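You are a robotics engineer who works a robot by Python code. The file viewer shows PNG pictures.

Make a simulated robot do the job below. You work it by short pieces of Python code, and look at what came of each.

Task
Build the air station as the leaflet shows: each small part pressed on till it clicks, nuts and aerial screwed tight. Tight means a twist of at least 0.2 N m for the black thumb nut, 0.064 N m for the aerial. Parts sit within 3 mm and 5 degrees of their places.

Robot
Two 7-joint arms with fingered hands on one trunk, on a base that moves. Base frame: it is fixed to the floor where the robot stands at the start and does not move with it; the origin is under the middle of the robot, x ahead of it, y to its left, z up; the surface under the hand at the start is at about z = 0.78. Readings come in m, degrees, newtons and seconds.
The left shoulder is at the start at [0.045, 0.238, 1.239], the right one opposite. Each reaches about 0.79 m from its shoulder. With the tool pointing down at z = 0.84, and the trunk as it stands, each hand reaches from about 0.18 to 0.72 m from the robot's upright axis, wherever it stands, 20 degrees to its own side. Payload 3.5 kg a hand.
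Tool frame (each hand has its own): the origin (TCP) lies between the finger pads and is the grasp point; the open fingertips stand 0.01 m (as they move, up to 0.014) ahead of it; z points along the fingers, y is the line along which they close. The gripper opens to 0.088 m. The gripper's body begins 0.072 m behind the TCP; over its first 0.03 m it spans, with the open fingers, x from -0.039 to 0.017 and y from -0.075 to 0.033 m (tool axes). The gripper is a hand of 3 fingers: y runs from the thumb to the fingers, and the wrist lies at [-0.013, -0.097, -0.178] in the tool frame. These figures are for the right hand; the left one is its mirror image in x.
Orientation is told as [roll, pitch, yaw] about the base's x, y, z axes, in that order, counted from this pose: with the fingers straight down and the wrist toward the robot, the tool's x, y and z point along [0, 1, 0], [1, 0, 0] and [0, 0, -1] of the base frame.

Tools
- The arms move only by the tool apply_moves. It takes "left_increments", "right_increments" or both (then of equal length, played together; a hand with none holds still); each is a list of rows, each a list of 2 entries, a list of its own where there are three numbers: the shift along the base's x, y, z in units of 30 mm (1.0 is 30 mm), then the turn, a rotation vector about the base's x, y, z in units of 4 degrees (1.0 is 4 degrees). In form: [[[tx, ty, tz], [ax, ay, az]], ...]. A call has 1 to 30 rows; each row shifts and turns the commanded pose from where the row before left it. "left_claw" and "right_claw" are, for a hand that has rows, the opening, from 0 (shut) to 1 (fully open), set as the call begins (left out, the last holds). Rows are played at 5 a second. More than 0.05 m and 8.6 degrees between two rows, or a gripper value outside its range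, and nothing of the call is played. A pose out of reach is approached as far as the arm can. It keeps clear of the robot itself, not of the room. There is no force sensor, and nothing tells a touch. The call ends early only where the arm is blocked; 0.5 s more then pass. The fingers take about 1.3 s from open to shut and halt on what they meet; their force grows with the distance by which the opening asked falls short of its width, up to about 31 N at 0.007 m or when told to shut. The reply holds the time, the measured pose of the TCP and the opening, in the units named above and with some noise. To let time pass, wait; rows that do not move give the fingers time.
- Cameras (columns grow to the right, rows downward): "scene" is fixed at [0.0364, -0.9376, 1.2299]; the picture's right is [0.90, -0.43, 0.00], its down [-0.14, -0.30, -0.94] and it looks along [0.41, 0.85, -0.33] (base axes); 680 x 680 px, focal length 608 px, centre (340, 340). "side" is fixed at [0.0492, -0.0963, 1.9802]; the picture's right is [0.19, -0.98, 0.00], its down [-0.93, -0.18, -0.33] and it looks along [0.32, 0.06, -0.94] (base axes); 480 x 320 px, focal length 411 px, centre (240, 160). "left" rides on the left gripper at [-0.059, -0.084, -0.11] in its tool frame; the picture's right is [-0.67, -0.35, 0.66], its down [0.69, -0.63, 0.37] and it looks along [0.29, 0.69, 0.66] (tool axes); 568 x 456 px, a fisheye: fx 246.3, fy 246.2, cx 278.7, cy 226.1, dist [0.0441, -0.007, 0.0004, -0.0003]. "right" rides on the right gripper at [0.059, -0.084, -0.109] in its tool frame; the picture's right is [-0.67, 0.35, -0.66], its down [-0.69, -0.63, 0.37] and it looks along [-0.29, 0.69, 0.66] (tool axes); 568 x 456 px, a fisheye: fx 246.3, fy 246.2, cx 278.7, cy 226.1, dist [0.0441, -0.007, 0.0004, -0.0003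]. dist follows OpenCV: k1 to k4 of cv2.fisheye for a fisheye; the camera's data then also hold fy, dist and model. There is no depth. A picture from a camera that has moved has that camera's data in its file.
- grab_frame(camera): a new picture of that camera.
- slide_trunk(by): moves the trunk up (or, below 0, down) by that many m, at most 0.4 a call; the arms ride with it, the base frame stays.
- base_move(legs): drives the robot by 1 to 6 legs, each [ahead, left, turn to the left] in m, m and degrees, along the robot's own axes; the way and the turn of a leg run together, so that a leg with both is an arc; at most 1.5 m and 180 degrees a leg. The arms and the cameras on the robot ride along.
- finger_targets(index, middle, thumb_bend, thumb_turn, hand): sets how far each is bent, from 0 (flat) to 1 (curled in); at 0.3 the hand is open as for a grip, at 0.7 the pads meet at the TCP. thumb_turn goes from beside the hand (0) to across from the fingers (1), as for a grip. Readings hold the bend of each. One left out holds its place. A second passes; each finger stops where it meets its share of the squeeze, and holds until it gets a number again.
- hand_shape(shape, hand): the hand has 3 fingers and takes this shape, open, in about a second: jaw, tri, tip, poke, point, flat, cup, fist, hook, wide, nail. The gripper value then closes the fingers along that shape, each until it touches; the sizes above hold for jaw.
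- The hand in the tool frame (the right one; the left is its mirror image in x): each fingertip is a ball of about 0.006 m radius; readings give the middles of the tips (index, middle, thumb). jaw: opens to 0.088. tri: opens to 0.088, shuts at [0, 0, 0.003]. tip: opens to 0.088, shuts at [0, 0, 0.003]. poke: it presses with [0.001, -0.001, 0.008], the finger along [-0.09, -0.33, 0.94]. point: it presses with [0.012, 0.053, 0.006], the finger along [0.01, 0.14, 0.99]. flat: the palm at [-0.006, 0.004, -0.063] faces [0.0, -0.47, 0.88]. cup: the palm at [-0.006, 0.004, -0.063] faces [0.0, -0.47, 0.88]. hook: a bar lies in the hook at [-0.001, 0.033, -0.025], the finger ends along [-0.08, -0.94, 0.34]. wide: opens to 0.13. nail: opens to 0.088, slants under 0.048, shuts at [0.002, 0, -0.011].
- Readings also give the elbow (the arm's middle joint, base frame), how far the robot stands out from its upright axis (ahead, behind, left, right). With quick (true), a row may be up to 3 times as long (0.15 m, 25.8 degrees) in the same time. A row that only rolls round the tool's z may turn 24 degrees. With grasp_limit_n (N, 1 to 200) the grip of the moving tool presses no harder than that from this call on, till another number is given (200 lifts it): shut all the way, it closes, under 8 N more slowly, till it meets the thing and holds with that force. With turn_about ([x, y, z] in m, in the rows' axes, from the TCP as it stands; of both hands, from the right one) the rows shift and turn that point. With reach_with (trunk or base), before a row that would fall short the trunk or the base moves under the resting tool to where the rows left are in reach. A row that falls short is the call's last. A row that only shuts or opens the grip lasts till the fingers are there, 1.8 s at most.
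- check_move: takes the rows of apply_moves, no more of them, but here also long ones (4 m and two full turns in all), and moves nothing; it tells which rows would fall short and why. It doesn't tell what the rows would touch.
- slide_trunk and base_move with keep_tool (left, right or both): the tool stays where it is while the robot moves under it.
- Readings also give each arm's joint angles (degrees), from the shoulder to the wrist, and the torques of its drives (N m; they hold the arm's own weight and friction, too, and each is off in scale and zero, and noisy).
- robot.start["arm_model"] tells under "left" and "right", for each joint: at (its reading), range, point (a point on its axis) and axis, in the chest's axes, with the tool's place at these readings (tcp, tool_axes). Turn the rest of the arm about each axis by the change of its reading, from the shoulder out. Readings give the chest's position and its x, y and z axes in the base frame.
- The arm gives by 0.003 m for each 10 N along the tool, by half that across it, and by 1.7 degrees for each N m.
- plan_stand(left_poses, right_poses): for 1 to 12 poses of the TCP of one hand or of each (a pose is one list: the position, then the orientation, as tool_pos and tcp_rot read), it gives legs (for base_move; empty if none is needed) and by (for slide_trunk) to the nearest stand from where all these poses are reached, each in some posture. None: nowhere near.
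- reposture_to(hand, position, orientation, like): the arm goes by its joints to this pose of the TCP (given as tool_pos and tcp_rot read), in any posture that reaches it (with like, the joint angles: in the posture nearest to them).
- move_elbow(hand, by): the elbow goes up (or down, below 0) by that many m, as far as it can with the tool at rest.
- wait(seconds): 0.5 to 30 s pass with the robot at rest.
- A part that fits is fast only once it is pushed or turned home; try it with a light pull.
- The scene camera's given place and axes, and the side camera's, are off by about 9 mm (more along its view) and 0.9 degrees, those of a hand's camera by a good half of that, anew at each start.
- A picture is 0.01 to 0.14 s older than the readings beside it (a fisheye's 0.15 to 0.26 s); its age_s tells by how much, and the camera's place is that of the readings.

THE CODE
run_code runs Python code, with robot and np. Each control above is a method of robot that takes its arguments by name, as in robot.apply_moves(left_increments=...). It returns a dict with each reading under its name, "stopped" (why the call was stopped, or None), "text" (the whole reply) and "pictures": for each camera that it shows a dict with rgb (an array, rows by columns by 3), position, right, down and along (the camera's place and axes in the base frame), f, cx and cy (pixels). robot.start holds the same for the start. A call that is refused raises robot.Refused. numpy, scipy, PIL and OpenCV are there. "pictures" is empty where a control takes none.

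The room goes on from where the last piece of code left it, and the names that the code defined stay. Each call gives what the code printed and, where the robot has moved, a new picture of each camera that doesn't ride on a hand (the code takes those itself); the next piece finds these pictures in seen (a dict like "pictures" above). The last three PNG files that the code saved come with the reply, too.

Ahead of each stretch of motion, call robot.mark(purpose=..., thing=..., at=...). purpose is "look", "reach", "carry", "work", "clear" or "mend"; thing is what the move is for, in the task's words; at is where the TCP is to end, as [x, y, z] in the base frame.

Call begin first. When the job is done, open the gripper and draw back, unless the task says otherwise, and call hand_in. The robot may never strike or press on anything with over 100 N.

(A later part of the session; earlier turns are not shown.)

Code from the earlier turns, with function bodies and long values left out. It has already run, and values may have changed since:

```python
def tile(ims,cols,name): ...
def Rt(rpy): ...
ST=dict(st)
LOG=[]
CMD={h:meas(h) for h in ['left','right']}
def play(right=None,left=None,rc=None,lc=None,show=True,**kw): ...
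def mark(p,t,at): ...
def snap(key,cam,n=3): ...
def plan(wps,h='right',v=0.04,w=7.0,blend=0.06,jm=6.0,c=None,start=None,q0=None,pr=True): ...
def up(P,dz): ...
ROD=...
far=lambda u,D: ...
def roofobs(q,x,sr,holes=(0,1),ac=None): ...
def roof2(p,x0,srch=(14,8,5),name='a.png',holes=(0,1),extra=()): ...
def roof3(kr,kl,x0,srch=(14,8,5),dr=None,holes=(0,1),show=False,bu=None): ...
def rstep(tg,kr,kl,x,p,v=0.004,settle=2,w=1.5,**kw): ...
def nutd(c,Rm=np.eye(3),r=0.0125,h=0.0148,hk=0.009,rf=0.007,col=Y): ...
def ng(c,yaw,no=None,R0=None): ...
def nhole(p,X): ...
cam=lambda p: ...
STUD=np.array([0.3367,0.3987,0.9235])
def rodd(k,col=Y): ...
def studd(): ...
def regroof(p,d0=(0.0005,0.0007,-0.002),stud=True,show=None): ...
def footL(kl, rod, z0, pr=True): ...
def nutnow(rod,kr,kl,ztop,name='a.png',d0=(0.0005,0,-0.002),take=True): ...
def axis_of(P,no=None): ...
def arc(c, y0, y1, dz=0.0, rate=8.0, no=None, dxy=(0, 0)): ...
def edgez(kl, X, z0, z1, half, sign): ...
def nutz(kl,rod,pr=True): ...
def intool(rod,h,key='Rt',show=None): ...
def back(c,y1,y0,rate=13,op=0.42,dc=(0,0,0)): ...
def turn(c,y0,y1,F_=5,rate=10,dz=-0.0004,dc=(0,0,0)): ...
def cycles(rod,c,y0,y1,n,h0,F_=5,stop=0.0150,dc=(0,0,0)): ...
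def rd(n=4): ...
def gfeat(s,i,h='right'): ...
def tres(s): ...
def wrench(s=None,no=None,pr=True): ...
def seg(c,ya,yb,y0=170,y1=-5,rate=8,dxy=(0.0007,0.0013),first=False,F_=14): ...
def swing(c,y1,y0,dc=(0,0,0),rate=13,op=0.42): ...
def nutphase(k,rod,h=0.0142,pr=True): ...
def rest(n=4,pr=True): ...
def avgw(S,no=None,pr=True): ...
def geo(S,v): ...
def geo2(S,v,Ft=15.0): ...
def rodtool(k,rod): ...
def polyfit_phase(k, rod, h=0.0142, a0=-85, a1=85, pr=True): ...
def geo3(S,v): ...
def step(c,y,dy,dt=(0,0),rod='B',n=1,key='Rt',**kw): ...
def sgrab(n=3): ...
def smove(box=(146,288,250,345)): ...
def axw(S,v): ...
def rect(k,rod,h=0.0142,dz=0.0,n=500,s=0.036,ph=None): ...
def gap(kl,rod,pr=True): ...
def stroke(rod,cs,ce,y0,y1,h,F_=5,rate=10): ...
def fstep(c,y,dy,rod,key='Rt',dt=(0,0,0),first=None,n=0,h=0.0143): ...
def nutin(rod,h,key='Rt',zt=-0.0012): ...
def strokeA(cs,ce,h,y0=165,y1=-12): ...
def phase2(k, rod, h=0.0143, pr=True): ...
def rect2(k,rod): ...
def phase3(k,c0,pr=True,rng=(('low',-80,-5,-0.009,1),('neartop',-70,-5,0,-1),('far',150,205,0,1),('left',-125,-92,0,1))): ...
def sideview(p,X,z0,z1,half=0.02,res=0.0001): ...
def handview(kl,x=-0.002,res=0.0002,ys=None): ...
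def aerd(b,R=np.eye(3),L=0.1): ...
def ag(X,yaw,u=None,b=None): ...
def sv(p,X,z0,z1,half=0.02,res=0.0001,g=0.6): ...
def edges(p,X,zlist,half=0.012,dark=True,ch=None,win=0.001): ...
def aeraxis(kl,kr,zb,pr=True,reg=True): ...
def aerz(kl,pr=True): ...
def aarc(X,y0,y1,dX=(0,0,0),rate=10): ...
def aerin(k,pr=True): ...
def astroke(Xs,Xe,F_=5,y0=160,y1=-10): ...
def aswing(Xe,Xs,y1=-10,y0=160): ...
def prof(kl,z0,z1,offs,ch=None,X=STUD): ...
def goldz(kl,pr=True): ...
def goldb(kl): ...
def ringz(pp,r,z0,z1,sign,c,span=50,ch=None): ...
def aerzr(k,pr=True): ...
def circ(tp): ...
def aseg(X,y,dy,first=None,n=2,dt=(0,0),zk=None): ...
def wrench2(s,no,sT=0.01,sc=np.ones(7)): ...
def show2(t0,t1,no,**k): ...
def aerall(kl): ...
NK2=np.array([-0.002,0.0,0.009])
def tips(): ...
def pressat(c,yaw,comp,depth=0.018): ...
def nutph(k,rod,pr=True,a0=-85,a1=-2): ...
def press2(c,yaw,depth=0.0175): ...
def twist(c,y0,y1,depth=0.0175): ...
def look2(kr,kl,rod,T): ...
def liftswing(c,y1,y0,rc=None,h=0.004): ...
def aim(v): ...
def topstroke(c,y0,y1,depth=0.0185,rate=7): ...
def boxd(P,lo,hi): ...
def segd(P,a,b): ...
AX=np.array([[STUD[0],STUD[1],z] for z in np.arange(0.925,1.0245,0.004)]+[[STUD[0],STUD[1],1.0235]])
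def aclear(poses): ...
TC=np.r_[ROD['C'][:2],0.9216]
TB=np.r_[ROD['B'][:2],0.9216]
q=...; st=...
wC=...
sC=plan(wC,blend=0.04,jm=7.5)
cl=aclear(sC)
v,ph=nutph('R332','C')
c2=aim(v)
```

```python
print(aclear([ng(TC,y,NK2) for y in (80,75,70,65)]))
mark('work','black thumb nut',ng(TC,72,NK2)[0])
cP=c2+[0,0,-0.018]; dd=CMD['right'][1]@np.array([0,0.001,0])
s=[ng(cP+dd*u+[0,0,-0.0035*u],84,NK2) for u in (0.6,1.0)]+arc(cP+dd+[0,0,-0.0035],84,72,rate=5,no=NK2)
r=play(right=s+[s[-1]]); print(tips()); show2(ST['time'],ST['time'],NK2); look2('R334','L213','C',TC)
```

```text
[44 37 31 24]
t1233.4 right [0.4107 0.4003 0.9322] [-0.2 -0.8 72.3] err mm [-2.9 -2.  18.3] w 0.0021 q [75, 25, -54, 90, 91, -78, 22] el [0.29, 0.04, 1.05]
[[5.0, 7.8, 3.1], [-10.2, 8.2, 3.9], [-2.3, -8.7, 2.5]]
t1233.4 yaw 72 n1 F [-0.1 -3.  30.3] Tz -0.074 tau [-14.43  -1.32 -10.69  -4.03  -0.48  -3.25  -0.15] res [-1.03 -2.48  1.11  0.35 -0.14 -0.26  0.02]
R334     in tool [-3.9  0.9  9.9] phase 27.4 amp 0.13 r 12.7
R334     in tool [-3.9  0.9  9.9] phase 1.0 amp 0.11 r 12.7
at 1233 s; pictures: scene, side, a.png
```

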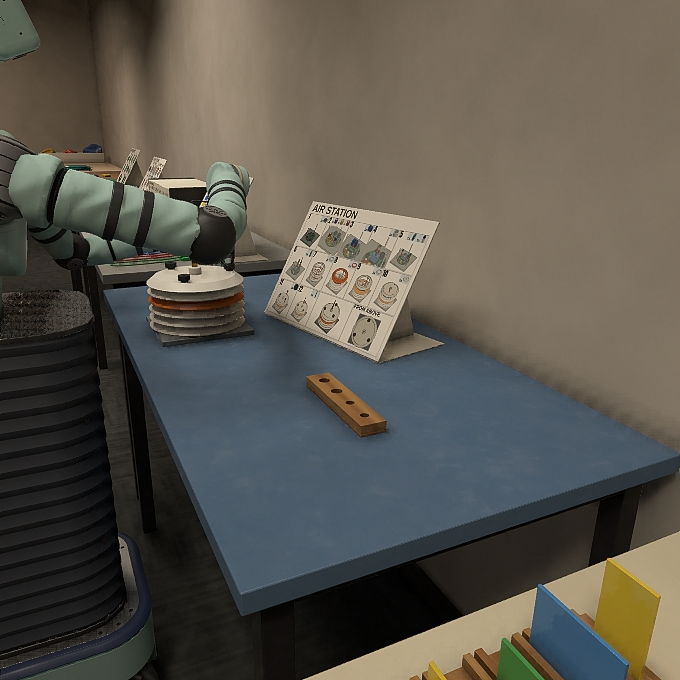

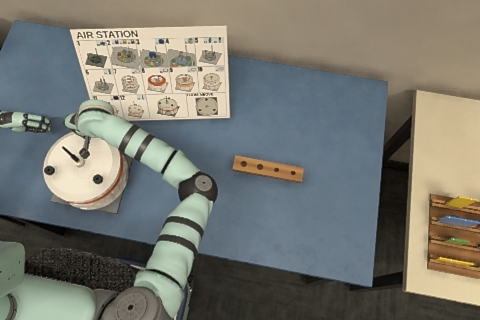

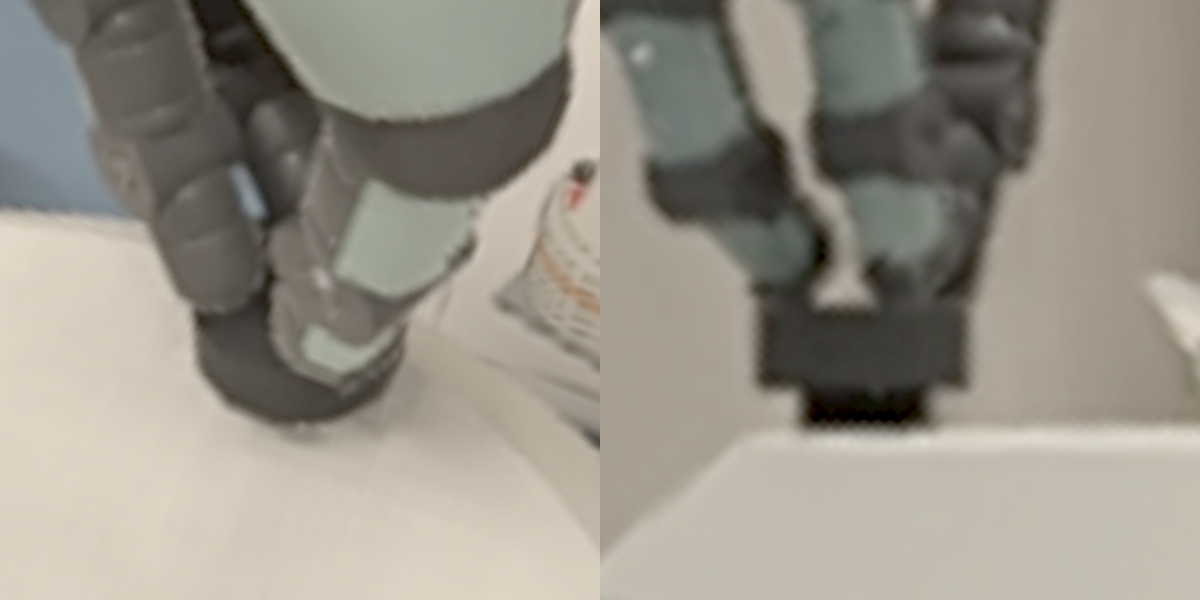

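```python
mark('clear','black thumb nut',ng(TC+[0,0,0.012],80,NK2)[0])
c0=axis_of(CMD['right'],NK2); ct=c2+[0,0,0.001]
play(right=[ng(c0+(ct-c0)*u,72,NK2) for u in (0.3,0.7,1.0)],show=False)
s=arc(ct,72,84,dz=0.008,rate=6,no=NK2); play(right=s+[s[-1]]*2,rc=0.3)
snap('R335','right',n=16); nutph('R335','C'); nutph('R335','C',a0=-60,a1=30); nutphase('R335','C'); phase2('R335','C'); tile([rect('R335','C'),rect('R335','C',dz=-0.009)],2,'b.png')
wB=[(np.array([0.40,0.335,0.965]),Rt((0,0,98))),(np.array([0.335,0.305,0.965]),Rt((0,0,120))),ng(TB+[0,0,0.008],138,NK2)]
sB=plan(wB,blend=0.04,jm=7.0); print(aclear(sB))
```

```text
t1236.6 right [0.4127 0.3997 0.9418] [ 0.   0.  84.1] err mm [-0.8 -1.2 -2.6] w 0.024 q [77, 24, -53, 86, 102, -81, 8] el [0.29, 0.05, 1.06]
R335     in tool [-1.6  0.9 20.7] phase 26.7 amp 0.19 r 12.4
R335     in tool [-1.6  0.9 20.7] phase 27.3 amp 0.19 r 12.5
    in tool [-2.   1.3 20.7] phase 27.6 amp 0.20
R335 ['low 27.7 (0.21)', 'neartop 25.7 (0.13)', 'far 27.3 (0.26)', 'left 21.4 (0.17)']
rows 10 q2 max 36 q range [72, 24, -53, 86, 102, -106, -25] [77, 36, -48, 100, 137, -81, 8] end [72, 30, -52, 99, 137, -106, -25] ikerr 0.0000 elbow z min 1.05 end el [0.28 0.01 1.05]
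[51 46 32 15 19 16 30 29 33 35]
at 1237 s; pictures: scene, side, b.png
```

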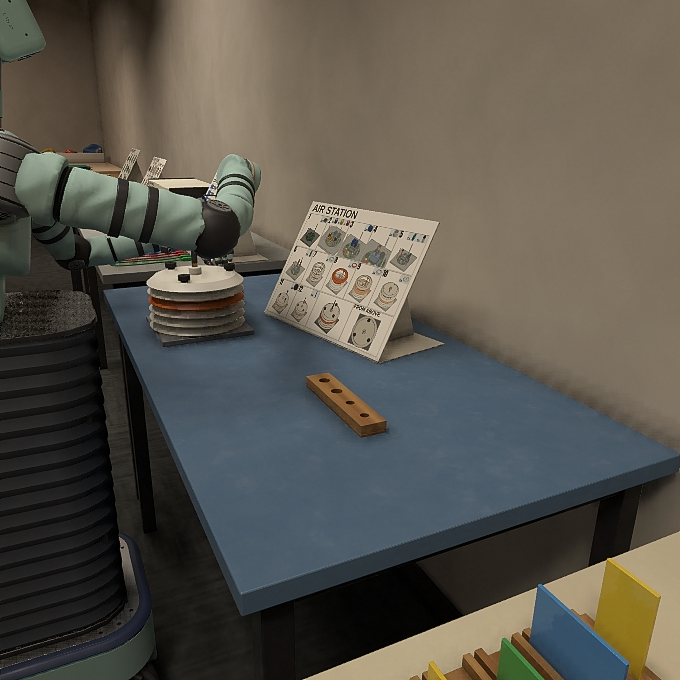

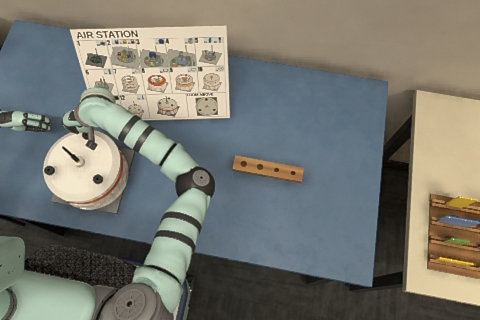

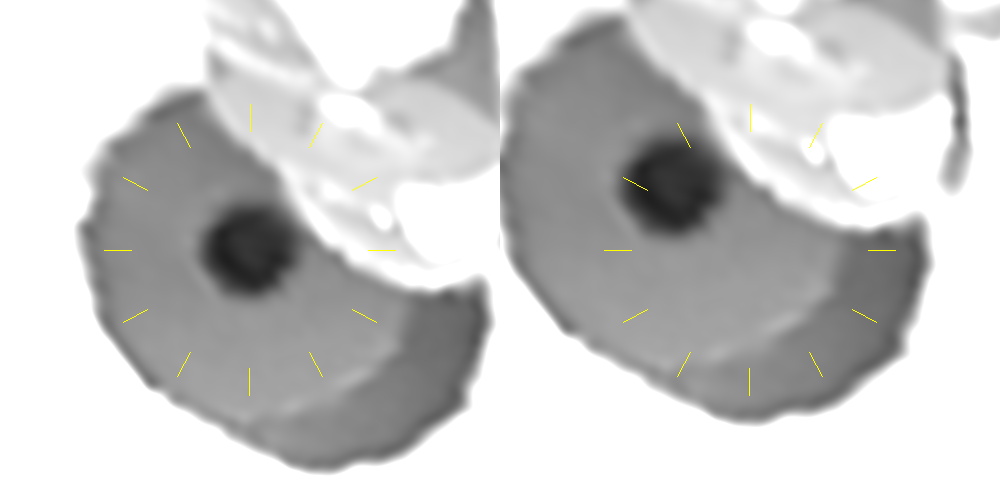

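```python
wB=[(np.array([0.402,0.325,0.965]),Rt((0,0,98))),(np.array([0.335,0.298,0.965]),Rt((0,0,120))),ng(TB+[0,0,0.009],138,NK2)]
sB=plan(wB,blend=0.04,jm=7.0); cl=aclear(sB); print(cl)
if cl.min()>=14:
    mark('reach','black thumb nut',sB[-1][0]); play(right=sB+[sB[-1]]*2,rc=0.035); print(tips()); look2('R336','L214','B',TB)
```

```text
rows 11 q2 max 37 q range [72, 24, -53, 86, 102, -106, -25] [77, 37, -47, 100, 137, -81, 8] end [73, 30, -52, 99, 137, -106, -25] ikerr 0.0000 elbow z min 1.05 end el [0.28 0.01 1.05]
[52 48 38 24 26 25 25 35 31 34 35]
t1239.3 right [0.2938 0.331  0.9407] [  0.1  -0.1 138.2] err mm [-2.2  0.1  1.1] w 0.0025 q [73, 30, -52, 100, 137, -106, -25] el [0.28, 0.01, 1.05]
[[5.1, 6.6, 2.7], [-9.3, 8.2, 3.8], [0.2, -7.7, 3.0]]
R336     in tool [-4.   0.3 17.8] phase 3.1 amp 0.13 r 12.7
R336     in tool [-4.   0.3 17.8] phase 2.8 amp 0.24 r 13.1
at 1239 s; pictures: scene, side, a.png
```

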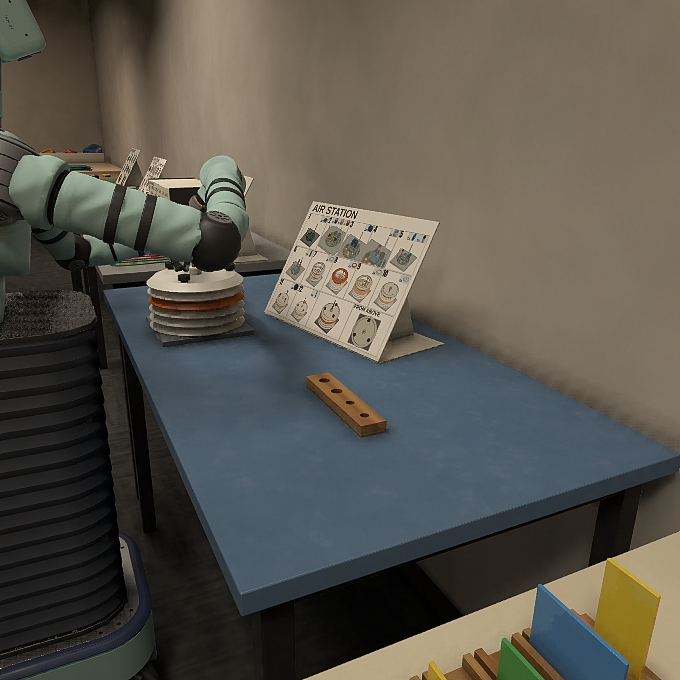

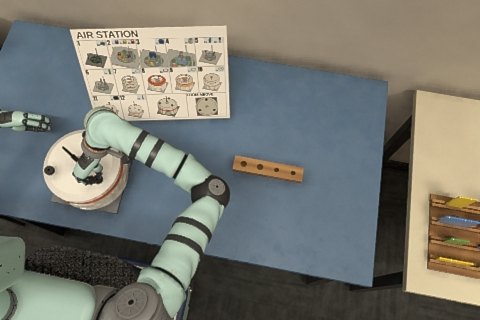

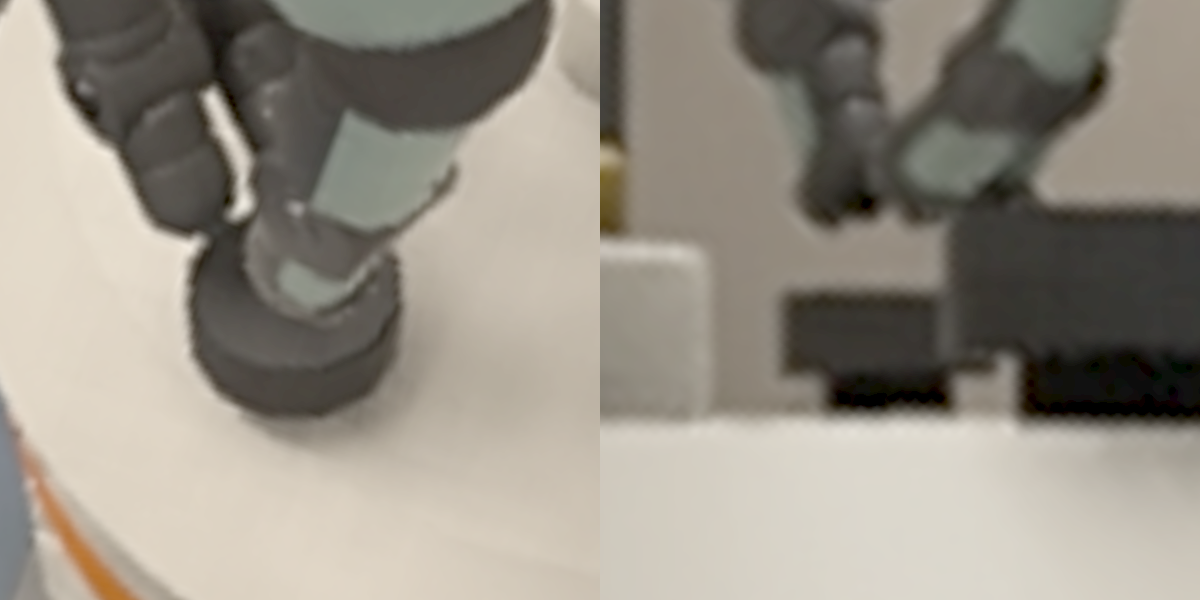

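```python
v,ph=nutph('R336','B'); c2=aim(v); print(c2)
mark('work','black thumb nut',ng(TB,114,NK2)[0]); c1=axis_of(CMD['right'],NK2)
r=play(right=[ng(c1+(c2-c1)*0.45,138,NK2)]+[ng(c2+[0,0,z],138,NK2) for z in (0.0012,-0.001,-0.004,-0.007,-0.010,-0.011)],show=False)
if not r.get('stopped'):
    s=[ng(c2+[0,0,z],138,NK2) for z in (-0.0135,-0.017)]+arc(c2+[0,0,-0.0195],138,114,rate=7,no=NK2)
    r=play(right=s+[s[-1]]); print(tips()); show2(ST['time'],ST['time'],NK2)
look2('R337','L215','B',TB)
```

```text
R336     in tool [-4.   0.3 17.8] phase 3.1 amp 0.13 r 12.7
[0.2991 0.333  0.9235]
STOPPED stopped in row 4 (right hand): the arm was blocked; the commanded pose is now the measured one
time: 1242.5
left_tool_pos: [0.426, 0.5439, 0.8795]
left_tcp_rot: [0.1, -40.1, -75.1]
left_gripper_width: 0.0173
left_shape: jaw
left_bend: [0.62, 0.62, 0.62, 1.0]
left_fingertips: [[-0.0049, 0.015, 0.0033], [0.0096, 0.0149, 0.0033], [0.0002, -0.0159, 0.003]]
left_joint angles: [24.8, 37.5, 2.1, 85.6, 136.4, -90.2, -46.5]
left_joint torques: [6.98, 7.31, 5.85, 2.92, 0.36, 0.32, -0.09]
left_elbow: [0.1008, 0.7239, 0.915]
right_tool_pos: [0.2997, 0.3311, 0.932]
right_tcp_rot: [-0.4, 0.5, 135.5]
right_gripper_width: 0.0006
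right_shape: jaw
right_bend: [0.7, 0.69, 0.7, 1.0]
right_fingertips: [[0.0
t1242.5 right [0.2997 0.3311 0.932 ] [ -0.4   0.5 135.5] err mm [0. 0. 0.] w 0.0006 q [72, 30, -52, 100, 134, -104, -24] el [0.28, 0.01, 1.04]
[[5.5, 6.1, 3.4], [-9.0, 6.7, 3.3], [1.0, -10.8, 4.7]]
t1242.5 yaw 136 n1 F [ 0.8 -0.   4.9] Tz 0.044 tau [-2.31 -0.55 -1.25 -0.51 -0.31 -0.52 -0.03] res [-0.67 -0.73  0.44 -0.22  0.01 -0.07  0.01]
R337     in tool [-0.1  4.6 10. ] phase 4.5 amp 0.10 r 12.6
R337     in tool [-0.1  4.6 10. ] phase 5.7 amp 0.12 r 12.9
at 1242 s; pictures: scene, side, a.png
```

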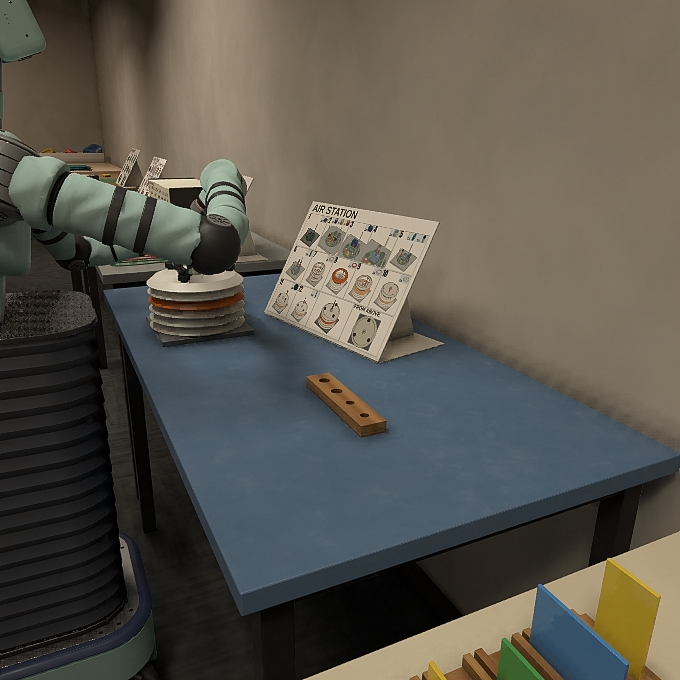

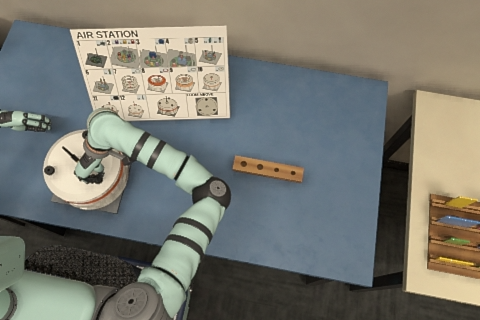

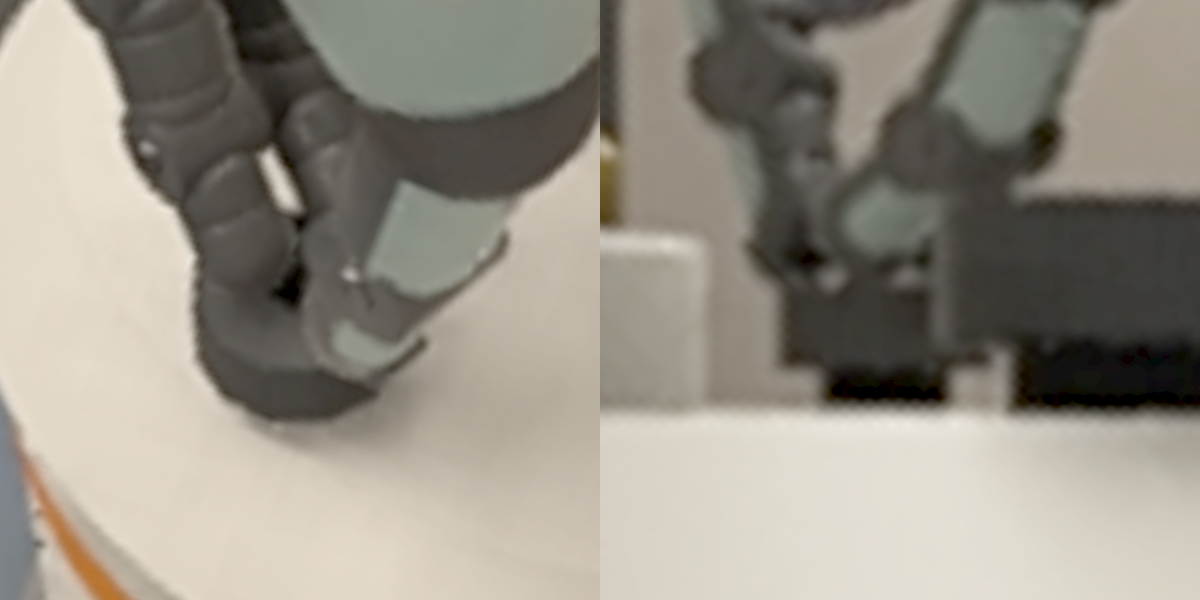

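```python
mark('mend','black thumb nut',ng(TB+[0,0,0.005],136,NK2)[0])
v,ph=nutph('R337','B'); c0=axis_of(CMD['right'],NK2); c2=aim(v); c2[2]=c0[2]-0.0005; print(c0,c2)
s=[ng(c0+[0,0,0.002],135.5,NK2),ng(c0+(c2-c0)*0.4+[0,0,0.004],135.7,NK2),ng(c2+[0,0,0.004],136,NK2)]
play(right=s+[s[-1]]*2); print(tips()); look2('R338','L216','B',TB)
```

```text
R337     in tool [-0.1  4.6 10. ] phase 4.5 amp 0.10 r 12.6
[0.3012 0.3325 0.923 ] [0.2972 0.3334 0.9225]
t1243.7 right [0.2943 0.3316 0.9344] [  0.    0.  135.9] err mm [-1.6 -0.3 -1.1] w 0.0035 q [72, 30, -52, 101, 135, -104, -24] el [0.28, 0.01, 1.04]
[[5.5, 7.6, 3.2], [-8.9, 8.1, 4.8], [-0.2, -9.5, 1.9]]
R338     in tool [-3.4  0.2 11.3] phase 0.7 amp 0.11 r 12.7
R338     in tool [-3.4  0.2 11.3] phase 1.9 amp 0.23 r 12.9
at 1244 s; pictures: scene, side, a.png
```

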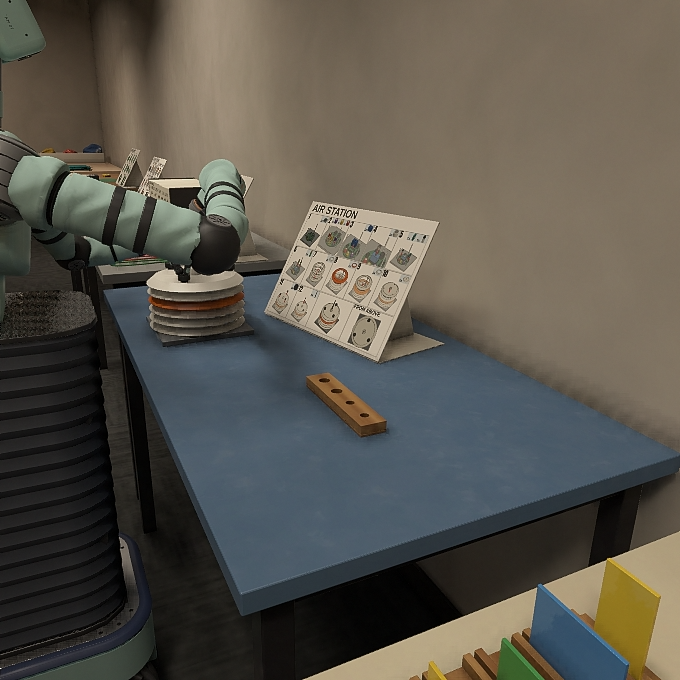

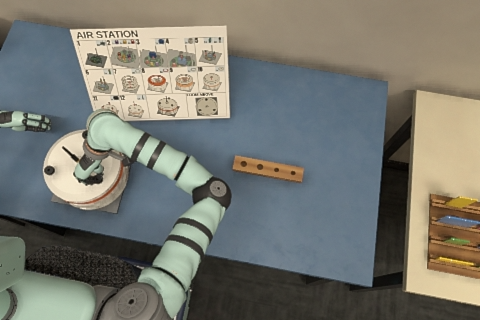

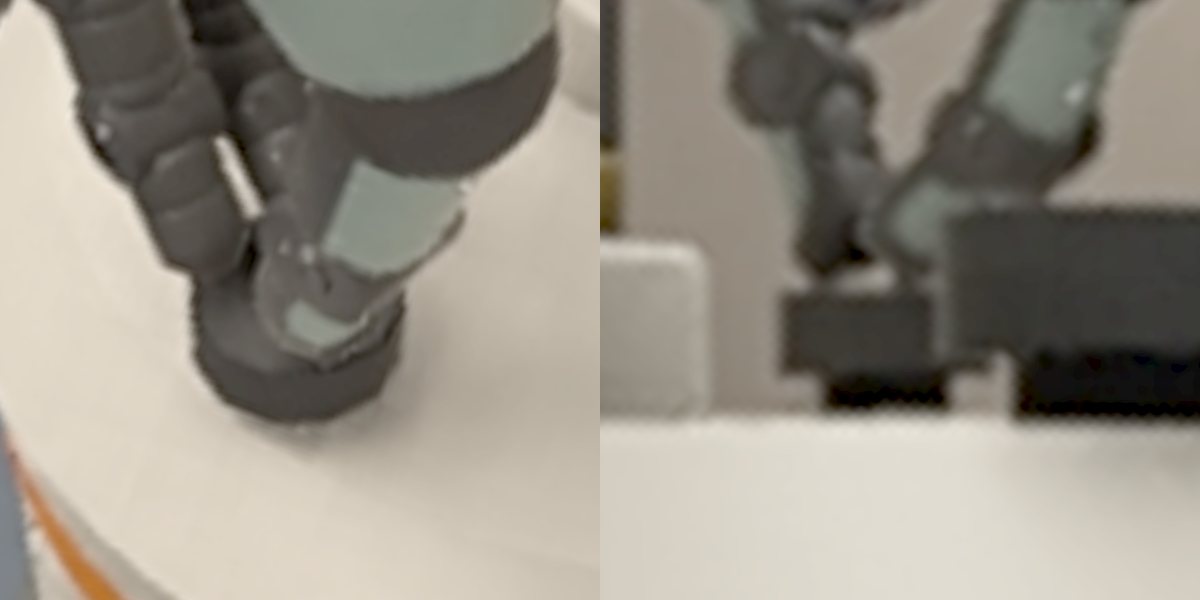

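```python
v,ph=nutph('R338','B'); c2=aim(v); print(c2)
ok=topstroke(c2,136,114,depth=0.0165); look2('R339','L217','B',TB)
```

```text
R338     in tool [-3.4  0.2 11.3] phase 0.7 amp 0.11 r 12.7
[0.2987 0.3335 0.9259]
t1247.4 right [0.2973 0.3291 0.9322] [ -0.8   0.3 114.1] err mm [ 0.5 -3.6 13.8] w 0.0038 q [68, 35, -51, 109, 119, -92, -8] el [0.26, -0.02, 1.03]
[[5.2, 6.1, 2.9], [-8.6, 8.2, 3.5], [-4.5, -8.4, 2.6]]
t1247.4 yaw 114 n1 F [ 5.5  0.  29.1] Tz 0.090 tau [-11.46  -1.04  -9.7   -1.96  -0.83  -2.72  -0.05] res [-1.45 -1.86  1.   -0.26 -0.   -0.17  0.01]
R339     in tool [-1.2  1.9  9.7] phase 0.7 amp 0.13 r 12.6
R339     in tool [-1.2  1.9  9.7] phase 1.8 amp 0.14 r 13.0
at 1247 s; pictures: scene, side, a.png
```

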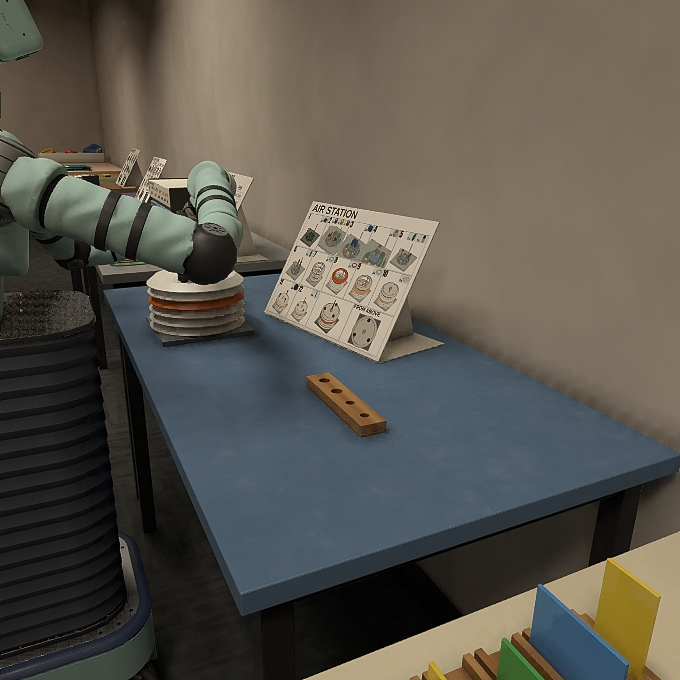

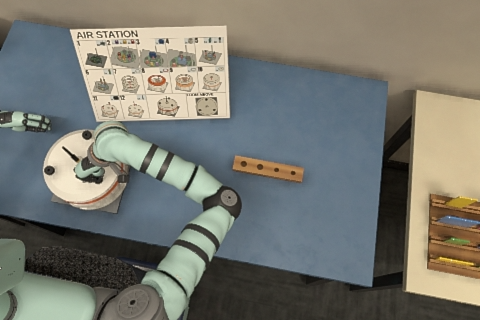

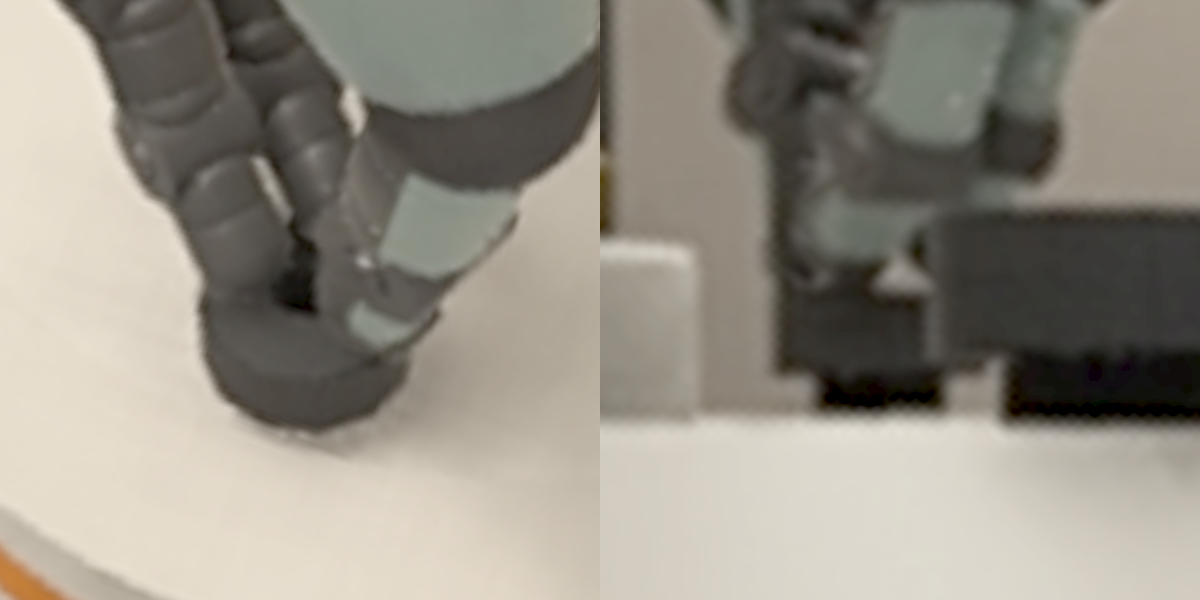

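```python
mark('work','black thumb nut',ng(TB,94,NK2)[0])
cP=c2+[0,0,-0.0165]
s=[ng(cP+[0,0,-0.0035*u],114,NK2) for u in (0.6,1.0)]+arc(cP+[0,0,-0.0035],114,94,rate=6,no=NK2)
r=play(right=s+[s[-1]]); print(tips()); show2(ST['time'],ST['time'],NK2); look2('R340','L218','B',TB)
```

```text
STOPPED stopped in row 4 (right hand): the arm was blocked; the commanded pose is now the measured one
time: 1248.6
left_tool_pos: [0.4257, 0.5443, 0.8803]
left_tcp_rot: [0.1, -40.1, -75.1]
left_gripper_width: 0.0173
left_shape: jaw
left_bend: [0.62, 0.62, 0.62, 1.0]
left_fingertips: [[-0.0049, 0.015, 0.0033], [0.0096, 0.0149, 0.0033], [0.0002, -0.0159, 0.003]]
left_joint angles: [24.7, 37.5, 2.1, 85.7, 136.4, -90.2, -46.5]
left_joint torques: [6.86, 7.05, 5.72, 3.04, 0.37, 0.27, -0.12]
left_elbow: [0.1026, 0.7268, 0.9142]
right_tool_pos: [0.2988, 0.3322, 0.9334]
right_tcp_rot: [-0.6, 0.4, 113.0]
right_gripper_width: 0.004
right_shape: jaw
right_bend: [0.64, 0.68, 0.72, 0.95]
right_fingertips: 
t1248.6 right [0.2988 0.3322 0.9334] [ -0.6   0.4 113. ] err mm [0. 0. 0.] w 0.004 q [68, 34, -50, 110, 118, -92, -6] el [0.26, -0.01, 1.03]
[[4.5, 11.4, 4.4], [-8.6, 8.2, 3.5], [10.0, -6.6, 2.4]]
t1248.6 yaw 113 n1 F [ 2.2 -2.4  1.4] Tz 0.117 tau [-1.21  0.28 -0.66 -0.04  0.13 -0.6  -0.04] res [-0.34 -0.48  0.25 -0.14  0.01 -0.04  0.  ]
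R340     in tool [ 1.5  1.1 10.7] phase 28.0 amp 0.25 r 13.0
R340     in tool [ 1.5  1.1 10.7] phase 26.6 amp 0.14 r 13.1
at 1249 s; pictures: scene, side, a.png
```

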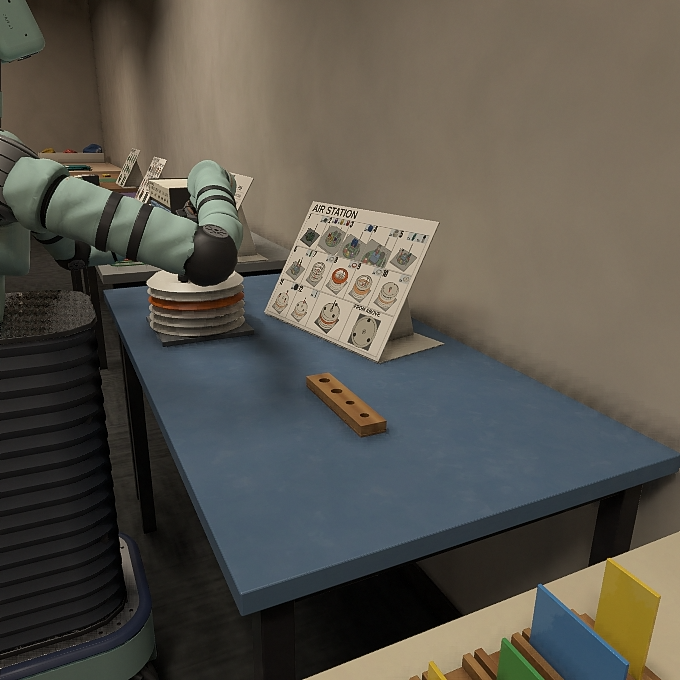

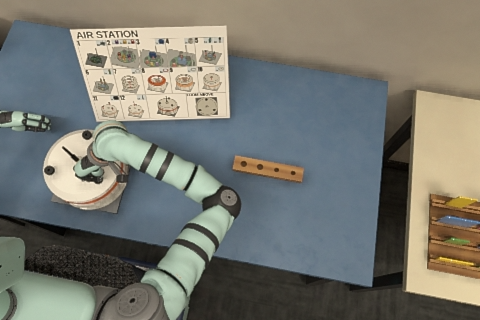

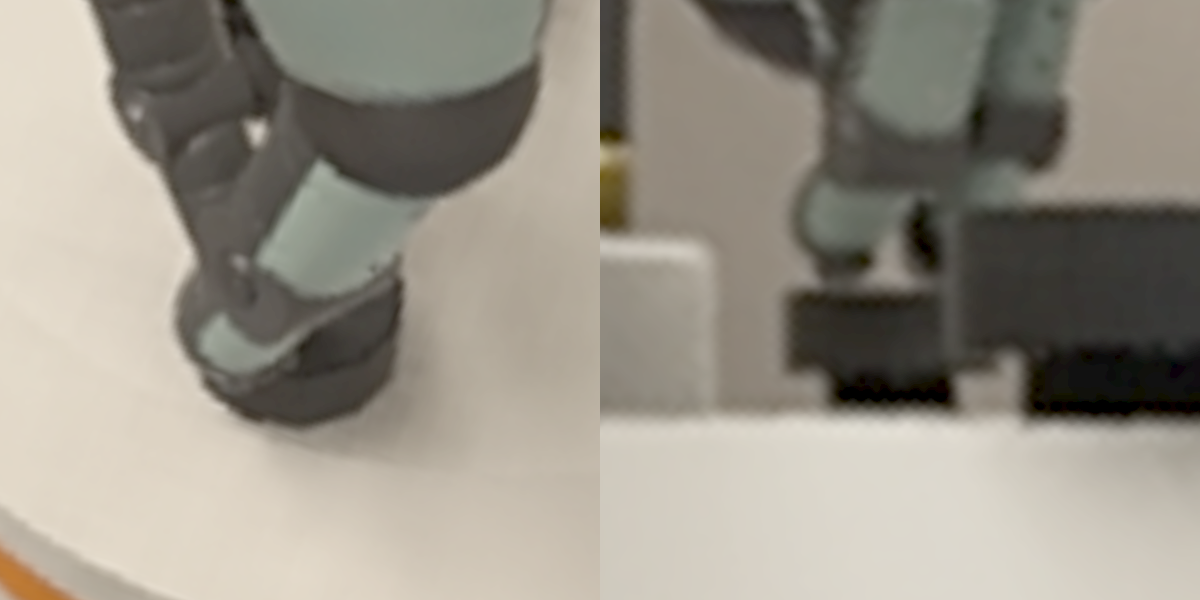

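```python
snap('L219','left',n=24)
def hA(k,rod='A',off=None):
    X=np.r_[ROD[rod][:2],0]
    top=edgez(k,X,0.918,0.9255,np.linspace(-0.008,0.008,33),1)
    low=np.mean([edgez(k,X,0.9095,0.9155,u,-1) for u in (np.linspace(0.009,0.011,9),)])
    roof=np.mean([edgez(k,X,0.9045,0.9105,np.linspace(-0.006,0.006,25),-1)])
    return top,low,roof
for k in ('L194','L195','L196','L204','L207','L210','L211','L214','L216','L219'):
    try: t,l,r_=hA(k); print(k,'top-roof %.3f low-roof %.3f roof %.2f'%((t-r_)*1000,(l-r_)*1000,r_*1000))
    except Exception as e: print(k,e)
```

```text
L194 top-roof 15.479 low-roof 3.934 roof 906.76
L195 top-roof 15.502 low-roof 4.048 roof 906.73
L196 top-roof 15.499 low-roof 4.038 roof 906.73
L204 top-roof 15.525 low-roof 3.894 roof 907.30
L207 top-roof 15.528 low-roof 4.141 roof 907.27
L210 top-roof 15.526 low-roof 4.090 roof 907.27
L211 top-roof 15.529 low-roof 3.576 roof 907.74
L214 top-roof 15.518 low-roof 3.595 roof 907.70
L216 top-roof 15.485 low-roof 3.764 roof 907.73
L219 top-roof 15.429 low-roof 3.388 roof 907.92
at 1249 s; pictures: none, as the robot has not moved
```

```python
no=np.array([-0.002,0.0,0.003])
for s in LOG:
    if 'right_joint torques' not in s or s['time']>1184: continue
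    p=np.array(s['right_tool_pos'])
    d={k:np.linalg.norm(p[:2]-ROD[k][:2]) for k in 'ABC'}; k=min(d,key=d.get)
    if d[k]<0.015 and 0.91<p[2]<0.926 and s['right_gripper_width']<0.027:
        w,_=wrench2(s,no); Rm=Rt(s['right_tcp_rot']); v=Rm.T@(np.r_[ROD[k][:2],0.917]-p)
        if abs(w[5])>0.13 or np.linalg.norm(w[:2])>6:
            print(k,'%.1f'%s['time'],'yaw %.0f'%s['right_tcp_rot'][2],'nut',(v*1000).round(1),(np.array(s['right_fingertips'])*1000).round(0).astype(int).tolist(),(Rm.T@w[:3]).round(0),'%.2f'%w[5],'t7 %.2f'%tres(s)[6])
```

```text
B 740.7 yaw -5 nut [-5.2 -0.6  6. ] [[6, 14, 4], [-9, 14, 4], [1, -19, 2]] [-6. -3. -1.] 0.04 t7 -0.23
B 778.5 yaw 80 nut [-5.5 -1.2  3.4] [[6, 11, 2], [-9, 14, 4], [-1, -17, 1]] [-6. -5. -2.] -0.08 t7 -0.13
B 780.2 yaw 35 nut [-4.9 -1.4  4.3] [[5, 10, 2], [-8, 15, 4], [-2, -18, 2]] [-7. -1. -2.] -0.22 t7 -0.04
B 782.0 yaw 15 nut [-9.1 -2.9  3.4] [[6, 6, 2], [-9, 12, 4], [9, 0, -2]] [-11.  -7.  -4.] -0.03 t7 -0.34
B 790.9 yaw 25 nut [-2.4 -1.4  5.2] [[6, 11, 4], [-8, 13, 3], [-3, -19, 2]] [-4. -1. -0.] -0.18 t7 0.01
B 791.7 yaw 20 nut [-2.8 -1.5  5. ] [[2, 13, 4], [-9, 14, 3], [-1, -19, 2]] [-5. -1. -0.] -0.18 t7 -0.01
B 792.4 yaw 15 nut [-2.9 -1.3  5. ] [[2, 13, 4], [-9, 14, 3], [-1, -16, 3]] [-6. -4. -2.] -0.21 t7 -0.02
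B 793.2 yaw 8 nut [-1.4  0.2  3.2] [[1, 14, 4], [-9, 14, 3], [0, -18, 2]] [-3. -3. -1.] -0.15 t7 0.01
B 794.5 yaw -6 nut [-1.4  0.1  3.4] [[4, 13, 4], [-9, 14, 3], [-4, -17, 2]] [-1. -2.  0.] -0.14 t7 0.06
B 795.3 yaw -13 nut [-0.   0.6  3.2] [[13, 11, 4], [-10, 12, 4], [-3, -16, 2]] [ 1.  1. -3.] -0.16 t7 0.17
B 803.0 yaw 80 nut [-2.8  1.   3.8] [[5, 25, 3], [-11, 14, 2], [1, -15, 3]] [1. 7. 2.] -0.02 t7 0.07
B 820.2 yaw 38 nut [-3.3 -3.1  5.9] [[5, 25, 3], [-10, 11, 5], [10, 20, -14]] [ 3. -6.  4.] 0.02 t7 -0.00
B 820.7 yaw 38 nut [-3.4 -3.3  5.9] [[5, 25, 3], [-11, 9, 6], [12, 20, -15]] [ 3. -6.  4.] -0.04 t7 0.05
B 828.7 yaw 79 nut [-8.  -1.1  4.8] [[6, 9, 2], [-10, 15, 3], [-2, -16, 2]] [-6. -1. -3.] -0.11 t7 -0.10
B 829.2 yaw 79 nut [-7.2 -1.2  3.8] [[7, 8, 3], [-10, 15, 3], [-2, -16, 3]] [-6. -0. -3.] -0.09 t7 -0.10
B 830.0 yaw 72 nut [-6.6 -0.1  3.8] [[7, 7, 3], [-12, 15, 3], [-4, -16, 1]] [-5.  1. -2.] -0.15 t7 -0.00
B 830.5 yaw 71 nut [-10.6  -1.6   4. ] [[4, 3, 1], [-12, 13, 4], [2, -11, 1]] [-12.  -6.  -4.] -0.22 t7 -0.22
B 831.4 yaw 63 nut [-11.6  -0.3   5.1] [[3, -7, -2], [-14, 15, 6], [1, -9, 1]] [-12.  -4.  -1.] -0.22 t7 -0.19
B 831.9 yaw 63 nut [-11.5  -0.1   5.4] [[4, -7, -3], [-12, 16, 6], [1, -8, 1]] [-11.  -5.  -2.] -0.21 t7 -0.20
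B 832.7 yaw 56 nut [-11.3   0.8   5.5] [[3, -8, -2], [-12, 16, 6], [0, -8, 0]] [-11.   1.  -1.] -0.17 t7 -0.18
B 833.2 yaw 56 nut [-11.3   0.7   5.5] [[3, -8, -2], [-12, 16, 6], [0, -8, 0]] [-10.  -0.  -2.] -0.23 t7 -0.12
B 833.7 yaw 56 nut [-11.3   0.8   5.5] [[3, -8, -2], [-12, 16, 6], [0, -8, 0]] [-10.   1.  -1.] -0.31 t7 -0.05
B 834.2 yaw 56 nut [-11.3   0.8   5.5] [[3, -8, -2], [-12, 16, 6], [0, -8, 0]] [-10.   1.  -0.] -0.26 t7 -0.09
C 957.3 yaw 25 nut [-1.6 -2.1  4.7] [[6, 13, 3], [-9, 14, 2], [0, -18, 1]] [-3. -1. -2.] -0.17 t7 0.07
C 959.0 yaw 10 nut [-4.4 -1.6  3.9] [[5, 12, 3], [-9, 14, 2], [5, -16, 2]] [-5. -0. -2.] -0.18 t7 0.01
C 959.5 yaw 9 nut [-4.7 -1.6  4. ] [[4, 12, 3], [-9, 14, 2], [4, -17, 2]] [-5. -0. -2.] -0.16 t7 -0.02
C 960.5 yaw -5 nut [-6.8 -1.2  4.8] [[5, 10, 3], [-10, 14, 4], [0, -17, 3]] [-9.  1. -4.] -0.16 t7 -0.08
C 961.0 yaw -5 nut [-6.4 -1.2  4.8] [[5, 10, 3], [-10, 14, 4], [0, -17, 3]] [-8.  1. -3.] -0.18 t7 -0.06
C 962.3 yaw -20 nut [-4.4 -0.7  5.8] [[7, 11, 3], [-8, 15, 4], [-2, -17, 3]] [-8.  2. -2.] -0.17 t7 -0.07
C 962.8 yaw -20 nut [-5.3 -0.   5.2] [[7, 11, 3], [-8, 15, 4], [-1, -17, 2]] [-6.  2. -1.] -0.23 t7 0.04
C 966.6 yaw 26 nut [-5.3 -1.4  3.6] [[5, 11, 2], [-7, 15, 3], [0, -15, 3]] [-7. -0. -2.] -0.18 t7 -0.07
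C 967.1 yaw 26 nut [-5.  -1.4  3.5] [[5, 11, 2], [-7, 15, 3], [0, -15, 3]] [-6.  1. -2.] -0.19 t7 -0.03
C 967.9 yaw 17 nut [-6.9 -0.1  3.7] [[6, 10, 2], [-8, 16, 3], [-1, -15, 2]] [-7. -0. -3.] -0.27 t7 0.01
C 968.4 yaw 17 nut [-6.8 -0.   3.7] [[6, 10, 2], [-8, 16, 3], [-1, -15, 2]] [-7.  1. -3.] -0.30 t7 0.06
C 968.9 yaw 17 nut [-6.8 -0.   3.7] [[6, 10, 2], [-8, 16, 3], [-1, -15, 2]] [-7. -0. -4.] -0.25 t7 0.01
C 970.2 yaw 8 nut [-10.1  -3.6   4.7] [[6, 4, 2], [-8, 12, 3], [8, 3, -4]] [-13. -11.  -5.] -0.17 t7 -0.33
C 970.7 yaw 8 nut [-10.   -3.9   5.2] [[5, 4, 2], [-8, 12, 3], [8, 4, -2]] [-13. -11.  -2.] -0.16 t7 -0.35
C 971.2 yaw 8 nut [-9.  -3.7  5.5] [[5, 4, 2], [-7, 11, 4], [9, 3, -2]] [-13. -11.  -3.] -0.10 t7 -0.41
A 1078.8 yaw 9 nut [-7.  -0.6  4.6] [[5, 11, 2], [-10, 15, 3], [6, -11, 2]] [-7. -2. -2.] -0.07 t7 -0.15
A 1083.7 yaw 26 nut [-5.9 -0.2  3.2] [[6, 8, 3], [-12, 14, 2], [-2, -15, 2]] [-9. -2. -2.] -0.20 t7 -0.12
A 1084.2 yaw 27 nut [-5.9 -0.2  3.2] [[6, 8, 3], [-12, 14, 2], [-2, -15, 2]] [-9. -2. -3.] -0.16 t7 -0.16
A 1084.7 yaw 27 nut [-5.9 -0.2  3.3] [[6, 8, 3], [-12, 14, 2], [-2, -15, 2]] [-10.  -2.  -3.] -0.21 t7 -0.12
A 1085.6 yaw 17 nut [-7.7 -0.7  2.9] [[6, 8, 3], [-9, 15, 4], [-2, -15, 2]] [-9. -0. -1.] -0.06 t7 -0.20
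A 1086.1 yaw 17 nut [-7.7 -0.7  2.9] [[6, 8, 3], [-9, 15, 4], [-2, -15, 2]] [-8. -0. -1.] -0.11 t7 -0.14
A 1086.6 yaw 17 nut [-7.7 -0.7  2.9] [[6, 8, 3], [-9, 15, 4], [-2, -15, 2]] [-8. -0. -1.] -0.05 t7 -0.18
A 1087.9 yaw 8 nut [-7.4 -4.5  2.6] [[5, 3, 2], [-9, 11, 3], [9, 2, -3]] [-12. -10.  -3.] -0.12 t7 -0.34
A 1088.4 yaw 8 nut [-9.1 -3.8  3.3] [[5, 3, 2], [-6, 11, 4], [8, 2, -2]] [-11. -11.  -1.] -0.03 t7 -0.40
A 1088.9 yaw 8 nut [-9.9 -5.8  2.9] [[5, 2, 3], [-12, 9, 4], [8, 2, -2]] [-10. -11.   1.] -0.01 t7 -0.40
A 1093.2 yaw 33 nut [-6.1  0.   3.2] [[4, 11, 2], [-10, 15, 2], [0, -15, 2]] [-8. -3. -3.] -0.13 t7 -0.15
A 1093.7 yaw 33 nut [-5.9  0.   3.2] [[4, 11, 2], [-9, 15, 2], [0, -15, 2]] [-9. -4. -4.] -0.17 t7 -0.13
A 1094.4 yaw 26 nut [-7.7  0.9  4.3] [[4, 10, 2], [-9, 15, 2], [-2, -15, 2]] [-10.  -2.  -4.] -0.17 t7 -0.15
A 1094.9 yaw 26 nut [-7.7  1.   4.4] [[4, 10, 2], [-9, 15, 2], [-2, -15, 2]] [-10.  -2.  -4.] -0.21 t7 -0.12
A 1095.4 yaw 26 nut [-7.7  1.   4.4] [[4, 10, 2], [-9, 15, 2], [-2, -15, 2]] [-10.  -2.  -4.] -0.20 t7 -0.13
A 1095.9 yaw 26 nut [-6.5  1.3  2.9] [[8, 8, 2], [-13, 15, 3], [0, -16, 2]] [-8. -1. -4.] -0.18 t7 -0.08
at 1249 s; pictures: none, as the robot has not moved
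```

```python
YB=113.0; RB=Rt((0,0,YB)); SREF=sgrab()
def tcp_for(T,v,Rm,off): return (np.array(T)-Rm@np.array(v)+off,Rm)
v,ph=nutph('R340','B',pr=False)
off=CMD['right'][0]-(TB-RB@v)+np.array([0.001,0,0]); print('off',off)
Ps=tcp_for(TB,(-0.0275,-0.0115,-0.0005),RB,off); P=CMD['right']
mark('reach','black thumb nut',Ps[0])
s=[up(P,0.002),up(P,0.005)]+[(P[0]+(Ps[0]-P[0])*[u,u,0]+[0,0,z],RB) for u,z in ((0.2,0.006),(0.55,0.006),(0.88,0.005),(1,0.001))]+[up(Ps,z) for z in (0.007,0.003,0.002,0.002,0.002)]
print(aclear(s)); play(right=s,rc=0.0,grasp_limit_n=200); print(tips()); look2('R341','L220','B',TB); show2(ST['time'],ST['time'],np.array([-0.012,-0.003,0.003]))
```

```text
off [0.0007 0.0003 0.0011]
[22 22 26 34 43 46 46 46 46 46 46]
t1251.0 right [0.2678 0.3322 0.9233] [  0.    0.1 112.8] err mm [-0.3 -0.3 -0.9] w 0.0 q [66, 35, -52, 116, 115, -90, -2] el [0.26, -0.02, 1.02]
[[5.1, -3.1, 2.4], [-10.6, 0.7, 1.9], [-1.3, 2.5, -0.8]]
R341     in tool [-27.5 -11.3   0.2] phase 29.7 amp 0.16 r 12.5
R341     in tool [-27.5 -11.3   0.2] phase 28.4 amp 0.19 r 13.1
t1251.0 yaw 113 n1 F [-0.   0.1  0.6] Tz -0.022 tau [-0.03 -0.2  -0.14 -0.23 -0.01 -0.05  0.02] res [ 0.14 -0.23  0.03 -0.15  0.01 -0.02  0.  ]
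at 1251 s; pictures: scene, side, a.png
```

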